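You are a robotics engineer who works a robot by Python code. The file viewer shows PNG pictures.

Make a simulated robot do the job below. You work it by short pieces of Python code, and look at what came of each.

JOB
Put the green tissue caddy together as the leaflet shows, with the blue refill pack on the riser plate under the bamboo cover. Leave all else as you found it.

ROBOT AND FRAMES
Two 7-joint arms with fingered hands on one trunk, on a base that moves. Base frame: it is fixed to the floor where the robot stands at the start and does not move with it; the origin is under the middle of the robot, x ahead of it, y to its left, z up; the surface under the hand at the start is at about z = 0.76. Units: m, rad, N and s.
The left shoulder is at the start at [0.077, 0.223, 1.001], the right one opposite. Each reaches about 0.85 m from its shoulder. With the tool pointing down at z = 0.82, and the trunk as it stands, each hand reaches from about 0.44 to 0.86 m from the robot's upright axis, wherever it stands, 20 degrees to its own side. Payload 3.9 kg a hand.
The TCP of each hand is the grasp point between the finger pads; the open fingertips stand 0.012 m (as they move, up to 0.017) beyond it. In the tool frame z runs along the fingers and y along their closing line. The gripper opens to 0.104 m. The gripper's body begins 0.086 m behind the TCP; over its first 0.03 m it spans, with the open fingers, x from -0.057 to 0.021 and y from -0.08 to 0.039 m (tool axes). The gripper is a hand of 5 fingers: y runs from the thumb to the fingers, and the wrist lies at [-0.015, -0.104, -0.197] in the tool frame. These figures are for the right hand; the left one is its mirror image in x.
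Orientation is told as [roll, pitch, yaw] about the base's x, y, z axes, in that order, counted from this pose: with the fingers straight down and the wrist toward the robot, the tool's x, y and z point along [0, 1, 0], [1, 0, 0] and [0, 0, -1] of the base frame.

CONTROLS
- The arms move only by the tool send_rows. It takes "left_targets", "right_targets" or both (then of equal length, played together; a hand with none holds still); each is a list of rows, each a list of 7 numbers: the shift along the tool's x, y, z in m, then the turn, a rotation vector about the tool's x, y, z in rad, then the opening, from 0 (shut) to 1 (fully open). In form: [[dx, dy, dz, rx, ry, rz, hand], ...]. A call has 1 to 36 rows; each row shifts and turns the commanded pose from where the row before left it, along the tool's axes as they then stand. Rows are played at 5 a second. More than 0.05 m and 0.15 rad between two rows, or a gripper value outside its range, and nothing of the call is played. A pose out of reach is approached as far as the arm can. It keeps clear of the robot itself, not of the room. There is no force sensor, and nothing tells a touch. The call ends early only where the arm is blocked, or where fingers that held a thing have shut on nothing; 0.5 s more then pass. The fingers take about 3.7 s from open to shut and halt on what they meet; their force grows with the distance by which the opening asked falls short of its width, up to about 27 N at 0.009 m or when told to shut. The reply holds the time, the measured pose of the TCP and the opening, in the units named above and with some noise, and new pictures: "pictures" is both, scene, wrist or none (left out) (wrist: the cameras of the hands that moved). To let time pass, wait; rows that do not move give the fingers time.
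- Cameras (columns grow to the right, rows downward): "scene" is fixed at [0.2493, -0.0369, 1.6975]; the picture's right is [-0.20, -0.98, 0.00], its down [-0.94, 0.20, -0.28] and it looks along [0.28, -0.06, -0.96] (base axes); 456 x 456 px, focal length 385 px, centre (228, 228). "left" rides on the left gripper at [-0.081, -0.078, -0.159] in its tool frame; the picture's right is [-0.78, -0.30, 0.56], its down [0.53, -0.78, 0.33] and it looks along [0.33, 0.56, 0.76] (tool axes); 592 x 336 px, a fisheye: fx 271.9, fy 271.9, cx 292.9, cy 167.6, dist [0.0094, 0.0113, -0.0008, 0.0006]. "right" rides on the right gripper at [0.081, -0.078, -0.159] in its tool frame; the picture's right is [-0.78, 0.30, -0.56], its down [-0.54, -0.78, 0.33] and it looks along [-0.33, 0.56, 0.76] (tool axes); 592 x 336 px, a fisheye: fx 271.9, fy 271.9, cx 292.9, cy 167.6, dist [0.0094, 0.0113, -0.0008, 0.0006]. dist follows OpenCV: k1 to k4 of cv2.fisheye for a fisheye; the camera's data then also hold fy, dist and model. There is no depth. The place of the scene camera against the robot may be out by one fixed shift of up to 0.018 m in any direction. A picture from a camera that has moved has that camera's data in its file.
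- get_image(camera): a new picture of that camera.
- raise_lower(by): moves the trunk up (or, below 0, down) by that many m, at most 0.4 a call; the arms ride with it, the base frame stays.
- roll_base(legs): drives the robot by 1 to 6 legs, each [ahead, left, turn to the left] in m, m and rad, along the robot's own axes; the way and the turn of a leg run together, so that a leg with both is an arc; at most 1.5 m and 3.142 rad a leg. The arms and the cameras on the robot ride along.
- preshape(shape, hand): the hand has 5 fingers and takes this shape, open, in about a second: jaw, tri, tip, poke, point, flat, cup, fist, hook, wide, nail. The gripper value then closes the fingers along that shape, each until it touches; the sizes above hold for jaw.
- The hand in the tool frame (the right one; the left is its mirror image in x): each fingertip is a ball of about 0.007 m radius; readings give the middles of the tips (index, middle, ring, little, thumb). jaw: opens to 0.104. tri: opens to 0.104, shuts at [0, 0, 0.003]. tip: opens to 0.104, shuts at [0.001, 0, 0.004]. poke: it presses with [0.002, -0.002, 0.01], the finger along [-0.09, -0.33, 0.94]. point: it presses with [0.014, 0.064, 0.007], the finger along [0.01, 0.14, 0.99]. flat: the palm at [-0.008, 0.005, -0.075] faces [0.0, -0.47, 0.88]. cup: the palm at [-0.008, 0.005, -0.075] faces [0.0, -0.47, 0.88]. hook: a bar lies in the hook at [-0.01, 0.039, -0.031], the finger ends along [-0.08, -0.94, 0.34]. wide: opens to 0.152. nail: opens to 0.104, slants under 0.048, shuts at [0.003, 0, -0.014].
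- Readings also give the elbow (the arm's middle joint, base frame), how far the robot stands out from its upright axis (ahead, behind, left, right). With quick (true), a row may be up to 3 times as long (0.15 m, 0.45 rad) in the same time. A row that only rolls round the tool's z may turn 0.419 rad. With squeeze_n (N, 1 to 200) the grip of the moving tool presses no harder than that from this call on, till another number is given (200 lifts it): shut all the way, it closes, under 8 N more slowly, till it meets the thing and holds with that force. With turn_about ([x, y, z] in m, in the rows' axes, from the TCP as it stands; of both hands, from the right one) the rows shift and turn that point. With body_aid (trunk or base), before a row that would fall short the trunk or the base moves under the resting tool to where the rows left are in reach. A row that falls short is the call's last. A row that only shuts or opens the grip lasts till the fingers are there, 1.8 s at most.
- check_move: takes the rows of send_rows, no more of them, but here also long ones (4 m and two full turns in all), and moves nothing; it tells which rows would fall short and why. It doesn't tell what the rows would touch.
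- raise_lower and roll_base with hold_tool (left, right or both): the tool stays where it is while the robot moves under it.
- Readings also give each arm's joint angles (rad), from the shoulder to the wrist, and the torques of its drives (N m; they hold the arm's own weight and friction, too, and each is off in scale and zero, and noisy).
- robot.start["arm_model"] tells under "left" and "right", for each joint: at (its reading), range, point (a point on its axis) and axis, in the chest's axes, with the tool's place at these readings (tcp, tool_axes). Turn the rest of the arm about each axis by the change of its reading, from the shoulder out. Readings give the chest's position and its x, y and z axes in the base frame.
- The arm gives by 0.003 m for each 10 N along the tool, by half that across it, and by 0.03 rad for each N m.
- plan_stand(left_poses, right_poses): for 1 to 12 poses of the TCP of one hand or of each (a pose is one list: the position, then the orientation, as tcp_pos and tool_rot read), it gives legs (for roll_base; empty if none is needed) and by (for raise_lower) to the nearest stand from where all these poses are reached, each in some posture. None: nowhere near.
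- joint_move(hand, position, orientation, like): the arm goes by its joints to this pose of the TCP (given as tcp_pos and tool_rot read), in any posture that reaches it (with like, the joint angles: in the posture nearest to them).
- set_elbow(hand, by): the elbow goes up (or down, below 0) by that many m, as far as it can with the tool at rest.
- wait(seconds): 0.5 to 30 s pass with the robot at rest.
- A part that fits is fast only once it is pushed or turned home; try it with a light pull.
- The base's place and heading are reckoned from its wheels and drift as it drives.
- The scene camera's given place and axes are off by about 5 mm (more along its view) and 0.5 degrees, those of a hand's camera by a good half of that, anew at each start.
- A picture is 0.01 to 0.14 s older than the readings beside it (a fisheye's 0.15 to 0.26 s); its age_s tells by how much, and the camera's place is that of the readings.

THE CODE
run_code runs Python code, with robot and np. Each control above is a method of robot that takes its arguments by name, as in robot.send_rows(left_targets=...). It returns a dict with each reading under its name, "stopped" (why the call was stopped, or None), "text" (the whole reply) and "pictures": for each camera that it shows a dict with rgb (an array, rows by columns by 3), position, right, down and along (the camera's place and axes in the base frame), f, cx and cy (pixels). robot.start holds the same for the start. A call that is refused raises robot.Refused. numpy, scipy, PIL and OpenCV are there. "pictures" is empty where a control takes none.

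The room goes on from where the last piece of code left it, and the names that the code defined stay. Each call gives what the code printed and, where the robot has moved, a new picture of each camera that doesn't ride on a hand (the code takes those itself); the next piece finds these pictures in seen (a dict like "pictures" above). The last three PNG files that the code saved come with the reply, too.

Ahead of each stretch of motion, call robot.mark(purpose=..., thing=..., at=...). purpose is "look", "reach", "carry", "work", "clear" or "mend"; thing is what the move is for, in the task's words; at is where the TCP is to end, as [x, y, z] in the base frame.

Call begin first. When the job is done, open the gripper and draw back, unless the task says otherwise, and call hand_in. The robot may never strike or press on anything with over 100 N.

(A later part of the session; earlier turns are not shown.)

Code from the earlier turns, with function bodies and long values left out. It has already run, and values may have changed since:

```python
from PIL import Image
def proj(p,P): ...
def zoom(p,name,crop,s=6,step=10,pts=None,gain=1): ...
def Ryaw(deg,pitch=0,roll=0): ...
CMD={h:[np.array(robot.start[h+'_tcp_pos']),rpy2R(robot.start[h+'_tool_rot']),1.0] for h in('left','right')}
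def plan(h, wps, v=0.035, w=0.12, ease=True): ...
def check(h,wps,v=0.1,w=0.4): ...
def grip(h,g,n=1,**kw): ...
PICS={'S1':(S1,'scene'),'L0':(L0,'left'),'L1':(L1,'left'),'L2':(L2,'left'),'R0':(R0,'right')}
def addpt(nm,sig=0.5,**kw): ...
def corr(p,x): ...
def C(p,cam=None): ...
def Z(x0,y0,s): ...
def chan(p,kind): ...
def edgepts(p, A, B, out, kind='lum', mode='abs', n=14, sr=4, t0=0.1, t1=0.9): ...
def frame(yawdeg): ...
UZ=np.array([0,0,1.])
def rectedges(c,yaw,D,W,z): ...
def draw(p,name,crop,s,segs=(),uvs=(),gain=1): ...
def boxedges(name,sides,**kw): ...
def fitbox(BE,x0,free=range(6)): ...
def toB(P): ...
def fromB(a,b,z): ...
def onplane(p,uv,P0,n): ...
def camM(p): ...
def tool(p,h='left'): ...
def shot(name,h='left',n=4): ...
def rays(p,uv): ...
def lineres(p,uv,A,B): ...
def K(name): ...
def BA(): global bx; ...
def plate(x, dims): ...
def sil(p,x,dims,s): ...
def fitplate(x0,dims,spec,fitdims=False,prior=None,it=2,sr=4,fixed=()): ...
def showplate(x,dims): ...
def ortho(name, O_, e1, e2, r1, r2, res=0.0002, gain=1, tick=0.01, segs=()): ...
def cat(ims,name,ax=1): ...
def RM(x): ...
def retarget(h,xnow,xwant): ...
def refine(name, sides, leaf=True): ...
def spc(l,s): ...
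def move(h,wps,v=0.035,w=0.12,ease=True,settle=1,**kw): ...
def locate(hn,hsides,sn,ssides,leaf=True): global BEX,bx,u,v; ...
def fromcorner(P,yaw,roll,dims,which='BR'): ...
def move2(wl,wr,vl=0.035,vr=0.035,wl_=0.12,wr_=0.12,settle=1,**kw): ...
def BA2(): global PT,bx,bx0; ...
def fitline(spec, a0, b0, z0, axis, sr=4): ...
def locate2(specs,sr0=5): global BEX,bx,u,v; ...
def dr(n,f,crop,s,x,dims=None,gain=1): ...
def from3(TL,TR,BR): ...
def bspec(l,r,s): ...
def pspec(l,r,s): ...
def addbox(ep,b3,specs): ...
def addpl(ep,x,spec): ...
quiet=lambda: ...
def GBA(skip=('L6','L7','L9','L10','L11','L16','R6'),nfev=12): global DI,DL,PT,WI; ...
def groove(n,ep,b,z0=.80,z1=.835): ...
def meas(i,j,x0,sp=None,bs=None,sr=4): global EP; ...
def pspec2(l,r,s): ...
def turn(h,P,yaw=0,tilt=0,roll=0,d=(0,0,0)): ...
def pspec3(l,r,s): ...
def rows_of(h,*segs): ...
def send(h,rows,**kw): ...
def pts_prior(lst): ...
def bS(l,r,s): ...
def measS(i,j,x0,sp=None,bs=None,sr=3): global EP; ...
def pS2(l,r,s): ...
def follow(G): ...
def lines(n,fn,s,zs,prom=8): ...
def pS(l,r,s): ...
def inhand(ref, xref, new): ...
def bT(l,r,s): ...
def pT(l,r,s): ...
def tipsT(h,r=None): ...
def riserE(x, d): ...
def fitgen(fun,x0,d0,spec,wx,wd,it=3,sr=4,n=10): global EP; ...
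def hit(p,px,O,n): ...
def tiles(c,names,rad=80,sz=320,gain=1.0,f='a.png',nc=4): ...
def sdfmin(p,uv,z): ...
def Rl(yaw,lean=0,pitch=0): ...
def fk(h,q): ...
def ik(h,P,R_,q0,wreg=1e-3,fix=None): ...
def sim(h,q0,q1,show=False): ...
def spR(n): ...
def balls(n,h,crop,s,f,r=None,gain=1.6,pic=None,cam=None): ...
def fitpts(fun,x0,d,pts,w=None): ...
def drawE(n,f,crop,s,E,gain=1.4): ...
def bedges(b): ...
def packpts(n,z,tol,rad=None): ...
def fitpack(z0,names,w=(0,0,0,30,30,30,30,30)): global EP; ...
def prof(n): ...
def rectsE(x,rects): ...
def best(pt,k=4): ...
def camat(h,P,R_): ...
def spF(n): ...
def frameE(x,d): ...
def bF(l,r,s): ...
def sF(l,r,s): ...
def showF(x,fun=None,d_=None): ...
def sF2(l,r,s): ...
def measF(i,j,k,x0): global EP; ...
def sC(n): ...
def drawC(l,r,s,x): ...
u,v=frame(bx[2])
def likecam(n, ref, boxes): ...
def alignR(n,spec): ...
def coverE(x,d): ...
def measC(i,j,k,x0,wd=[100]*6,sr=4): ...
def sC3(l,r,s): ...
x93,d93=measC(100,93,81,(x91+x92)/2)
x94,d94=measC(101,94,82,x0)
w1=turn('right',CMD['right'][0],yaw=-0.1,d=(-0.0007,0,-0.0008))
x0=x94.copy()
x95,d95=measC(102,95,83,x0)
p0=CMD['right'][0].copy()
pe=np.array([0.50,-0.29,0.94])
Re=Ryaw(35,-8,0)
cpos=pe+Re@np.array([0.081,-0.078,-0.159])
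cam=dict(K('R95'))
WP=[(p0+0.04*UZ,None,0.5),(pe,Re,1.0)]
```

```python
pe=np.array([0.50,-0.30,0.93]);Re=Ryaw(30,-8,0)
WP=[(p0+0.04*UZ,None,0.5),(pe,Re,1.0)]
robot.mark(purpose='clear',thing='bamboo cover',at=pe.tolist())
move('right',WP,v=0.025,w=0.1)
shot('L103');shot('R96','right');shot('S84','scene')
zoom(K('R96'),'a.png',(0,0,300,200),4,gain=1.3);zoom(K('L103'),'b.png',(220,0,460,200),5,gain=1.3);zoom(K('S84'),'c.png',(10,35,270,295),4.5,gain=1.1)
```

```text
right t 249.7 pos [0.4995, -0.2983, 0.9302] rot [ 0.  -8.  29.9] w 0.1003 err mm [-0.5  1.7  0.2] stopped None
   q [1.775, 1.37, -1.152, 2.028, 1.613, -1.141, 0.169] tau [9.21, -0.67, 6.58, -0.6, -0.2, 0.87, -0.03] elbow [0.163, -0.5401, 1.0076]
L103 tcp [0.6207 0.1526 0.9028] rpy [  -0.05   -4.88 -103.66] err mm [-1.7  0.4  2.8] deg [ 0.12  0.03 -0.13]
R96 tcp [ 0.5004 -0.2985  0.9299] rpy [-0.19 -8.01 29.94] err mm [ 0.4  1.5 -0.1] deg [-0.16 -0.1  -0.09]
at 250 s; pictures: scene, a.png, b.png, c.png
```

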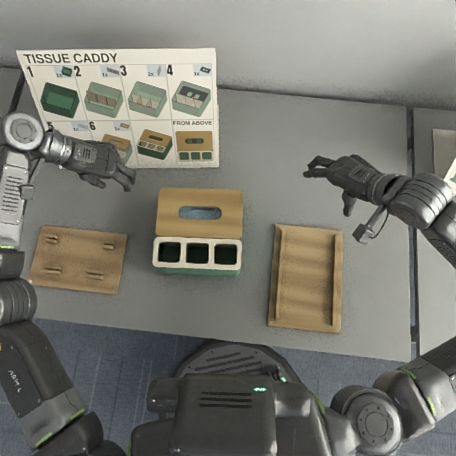

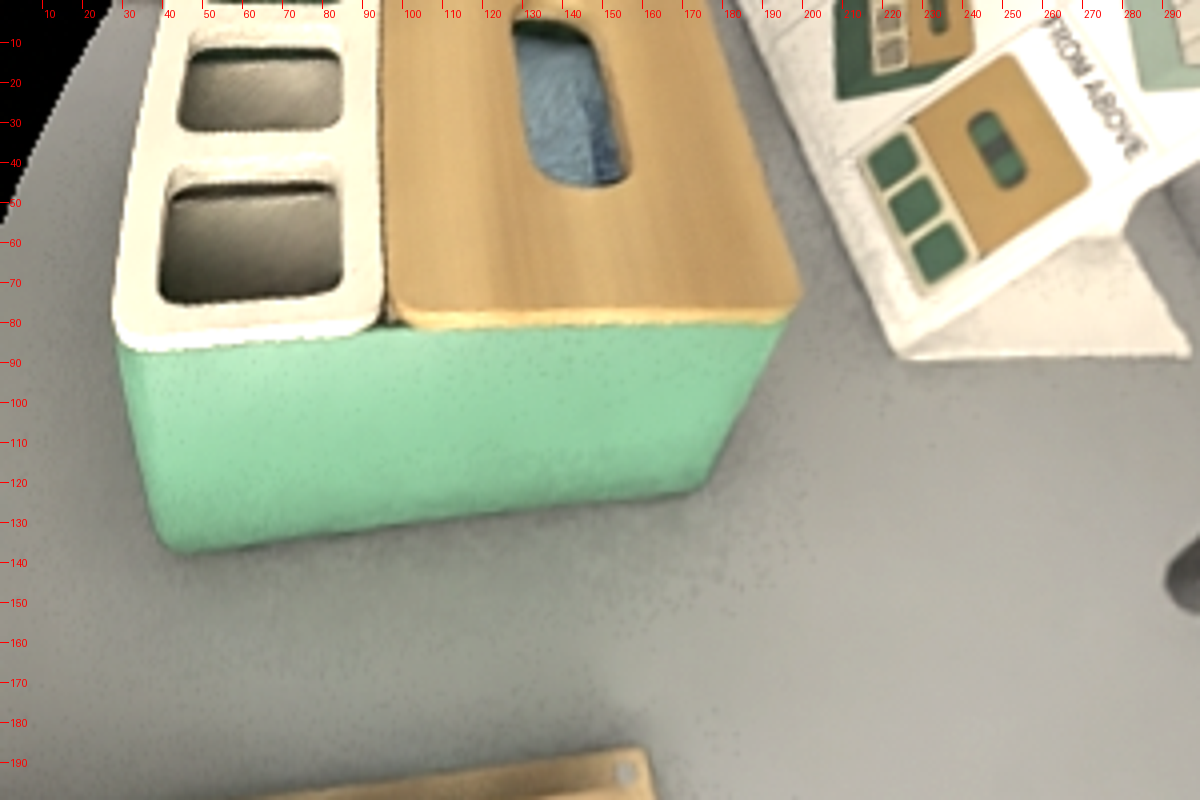

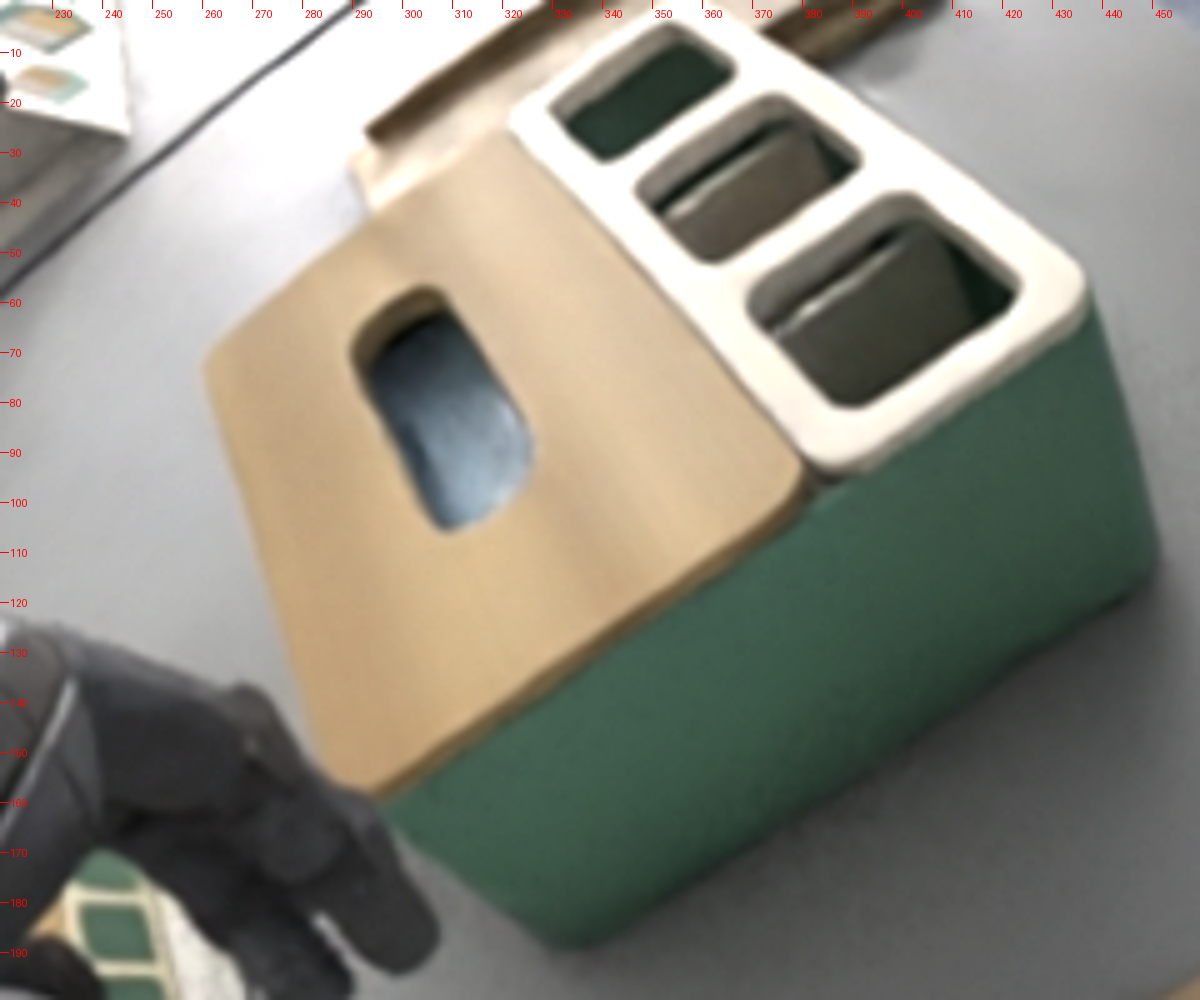

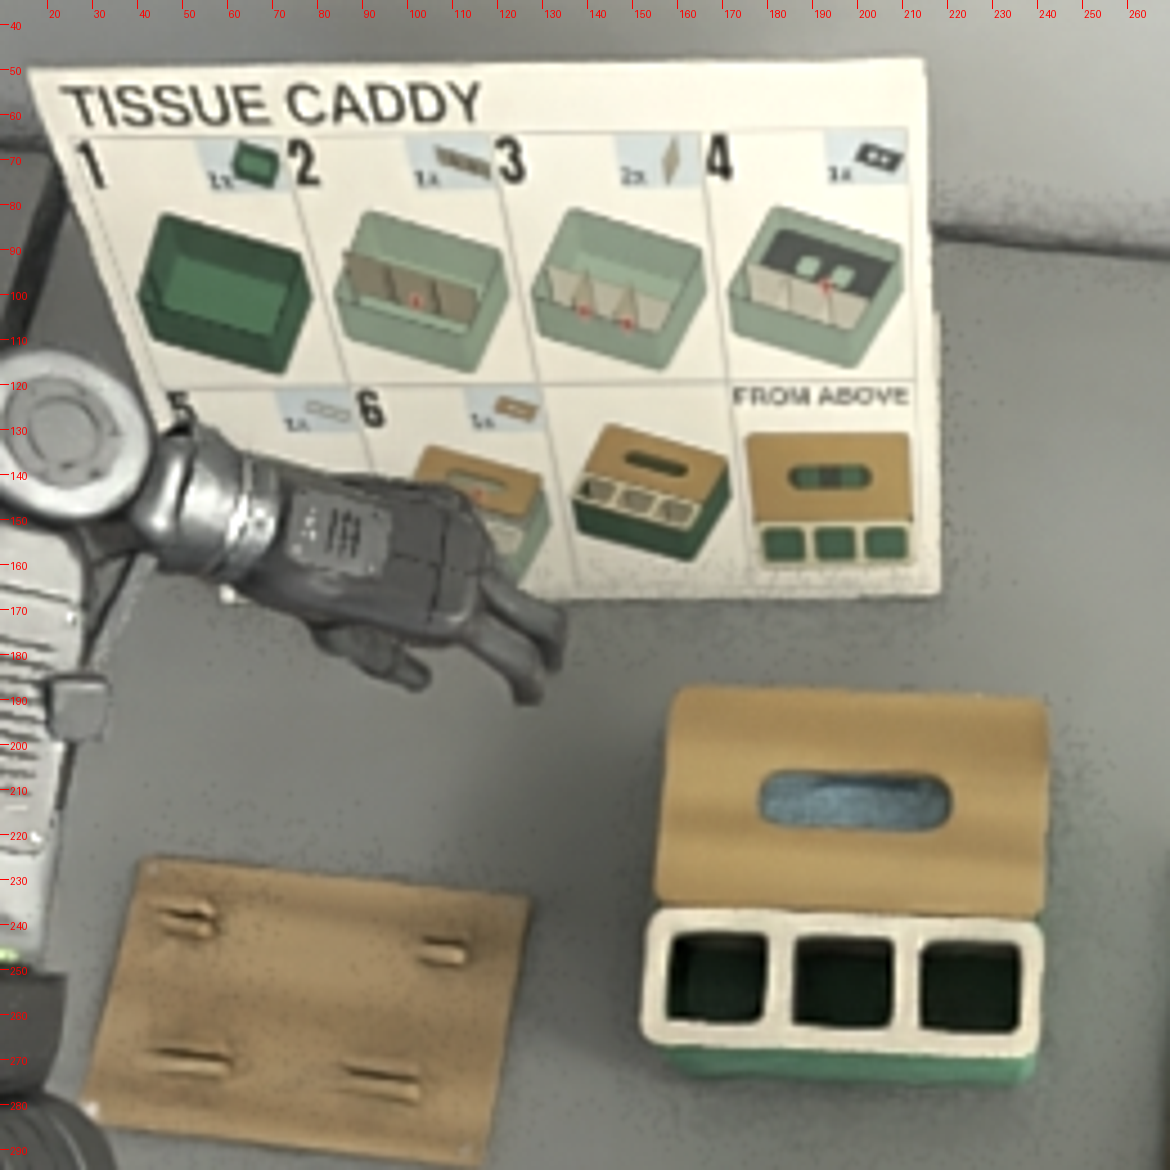

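```python
pl=np.array([0.55,0.25,0.93]);WP=[(pl,Ryaw(-75,-5,0),1.0)]
rows,_=plan('left',WP,0.025,0.1);c=robot.check_move(left_targets=rows);print(c['text'])
if 'every row is in reach' in c['text']:
    robot.mark(purpose='clear',thing='green tissue caddy',at=pl.tolist())
    move('left',WP,v=0.025,w=0.1)
shot('S85','scene')
A=np.array(robot.start['pictures']['scene']['rgb']).astype(np.uint8);B=np.clip(PICS['S85'][0]['rgb'],0,255).astype(np.uint8)
Image.fromarray(np.hstack([A,B])).resize((1824,912),Image.LANCZOS).save('a.png')
```

```text
every row is in reach
left fingertips at the last pose, as now bent (base frame): [[0.548, 0.222, 0.93], [0.565, 0.227, 0.93], [0.57, 0.269, 0.985], [0.581, 0.273, 0.992], [0.542, 0.278, 0.926]]
left t 251.9 pos [0.5494, 0.251, 0.9317] rot [  0.2  -5.1 -74.9] w 0.1015 err mm [-0.6  1.   1.7] stopped None
   q [1.857, 1.0, -1.262, 1.489, 2.084, -1.391, -0.77] tau [13.83, 0.0, 5.63, -0.14, 0.7, 0.61, -0.16] elbow [0.2696, 0.4898, 1.0172]
at 252 s; pictures: scene, a.png
```

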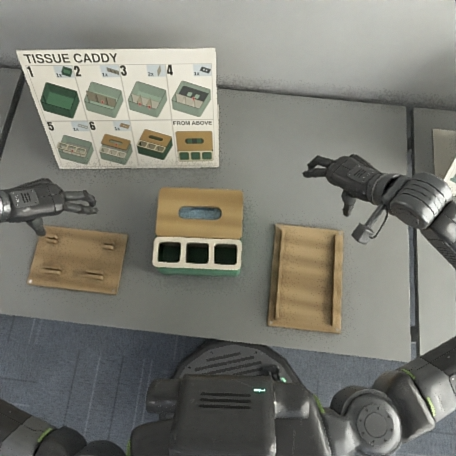

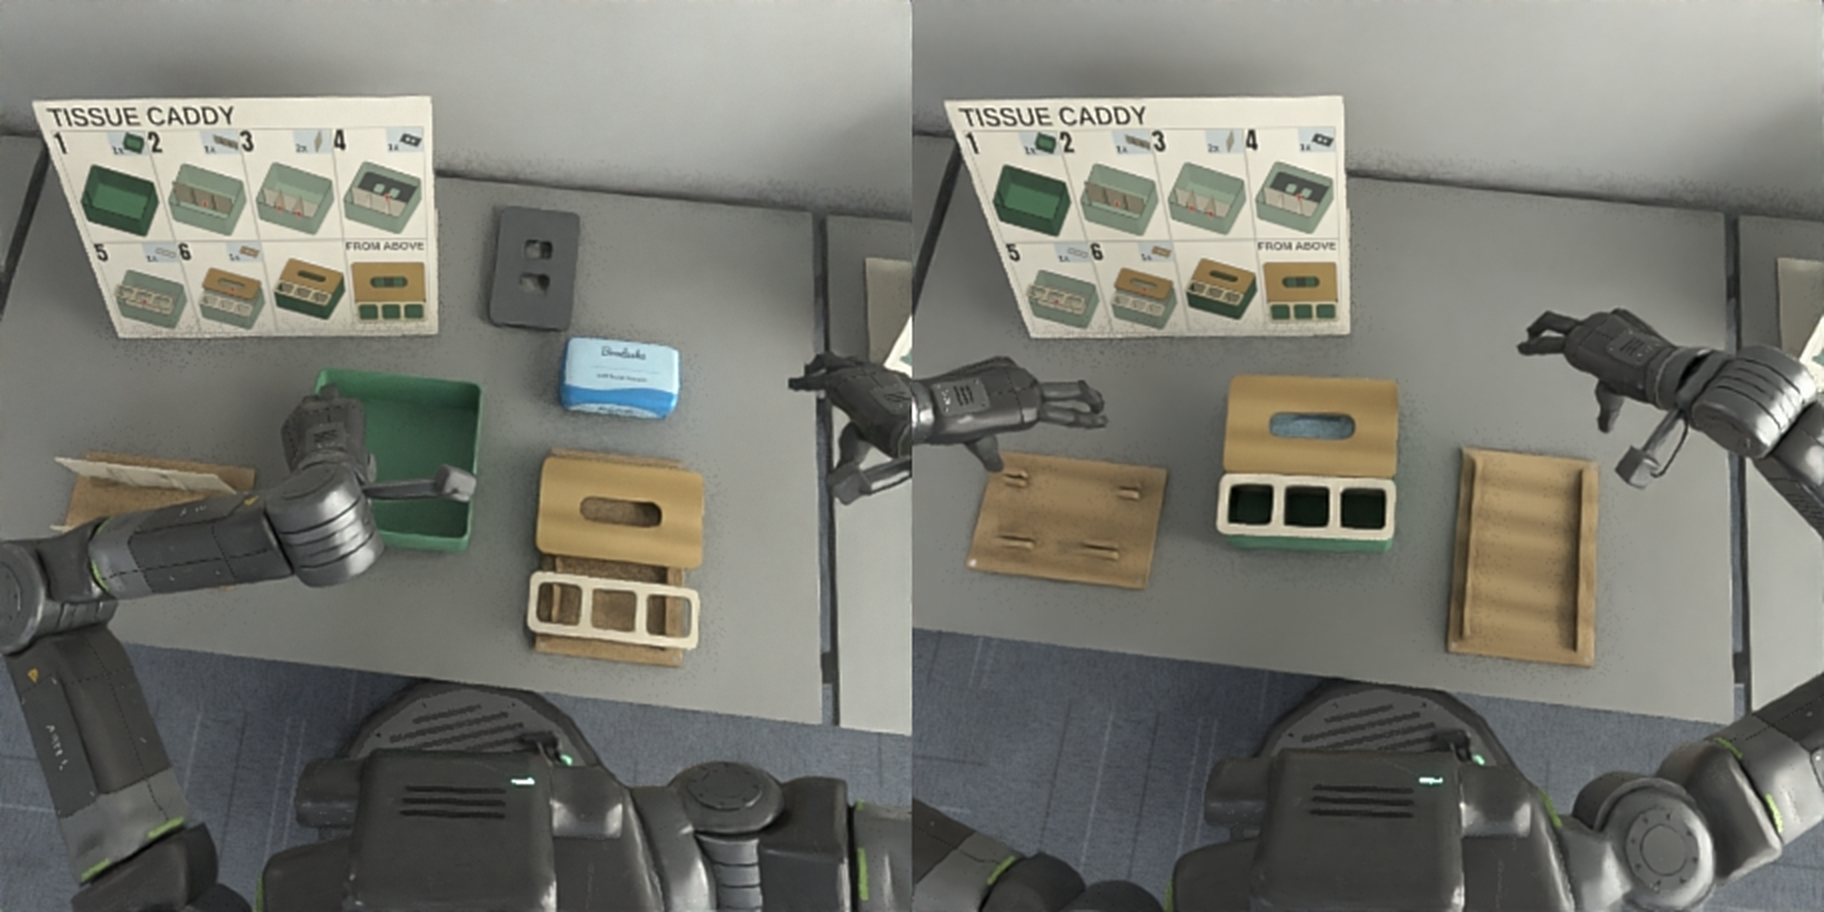

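Request:
hand_in()

```text
Handed in.
```

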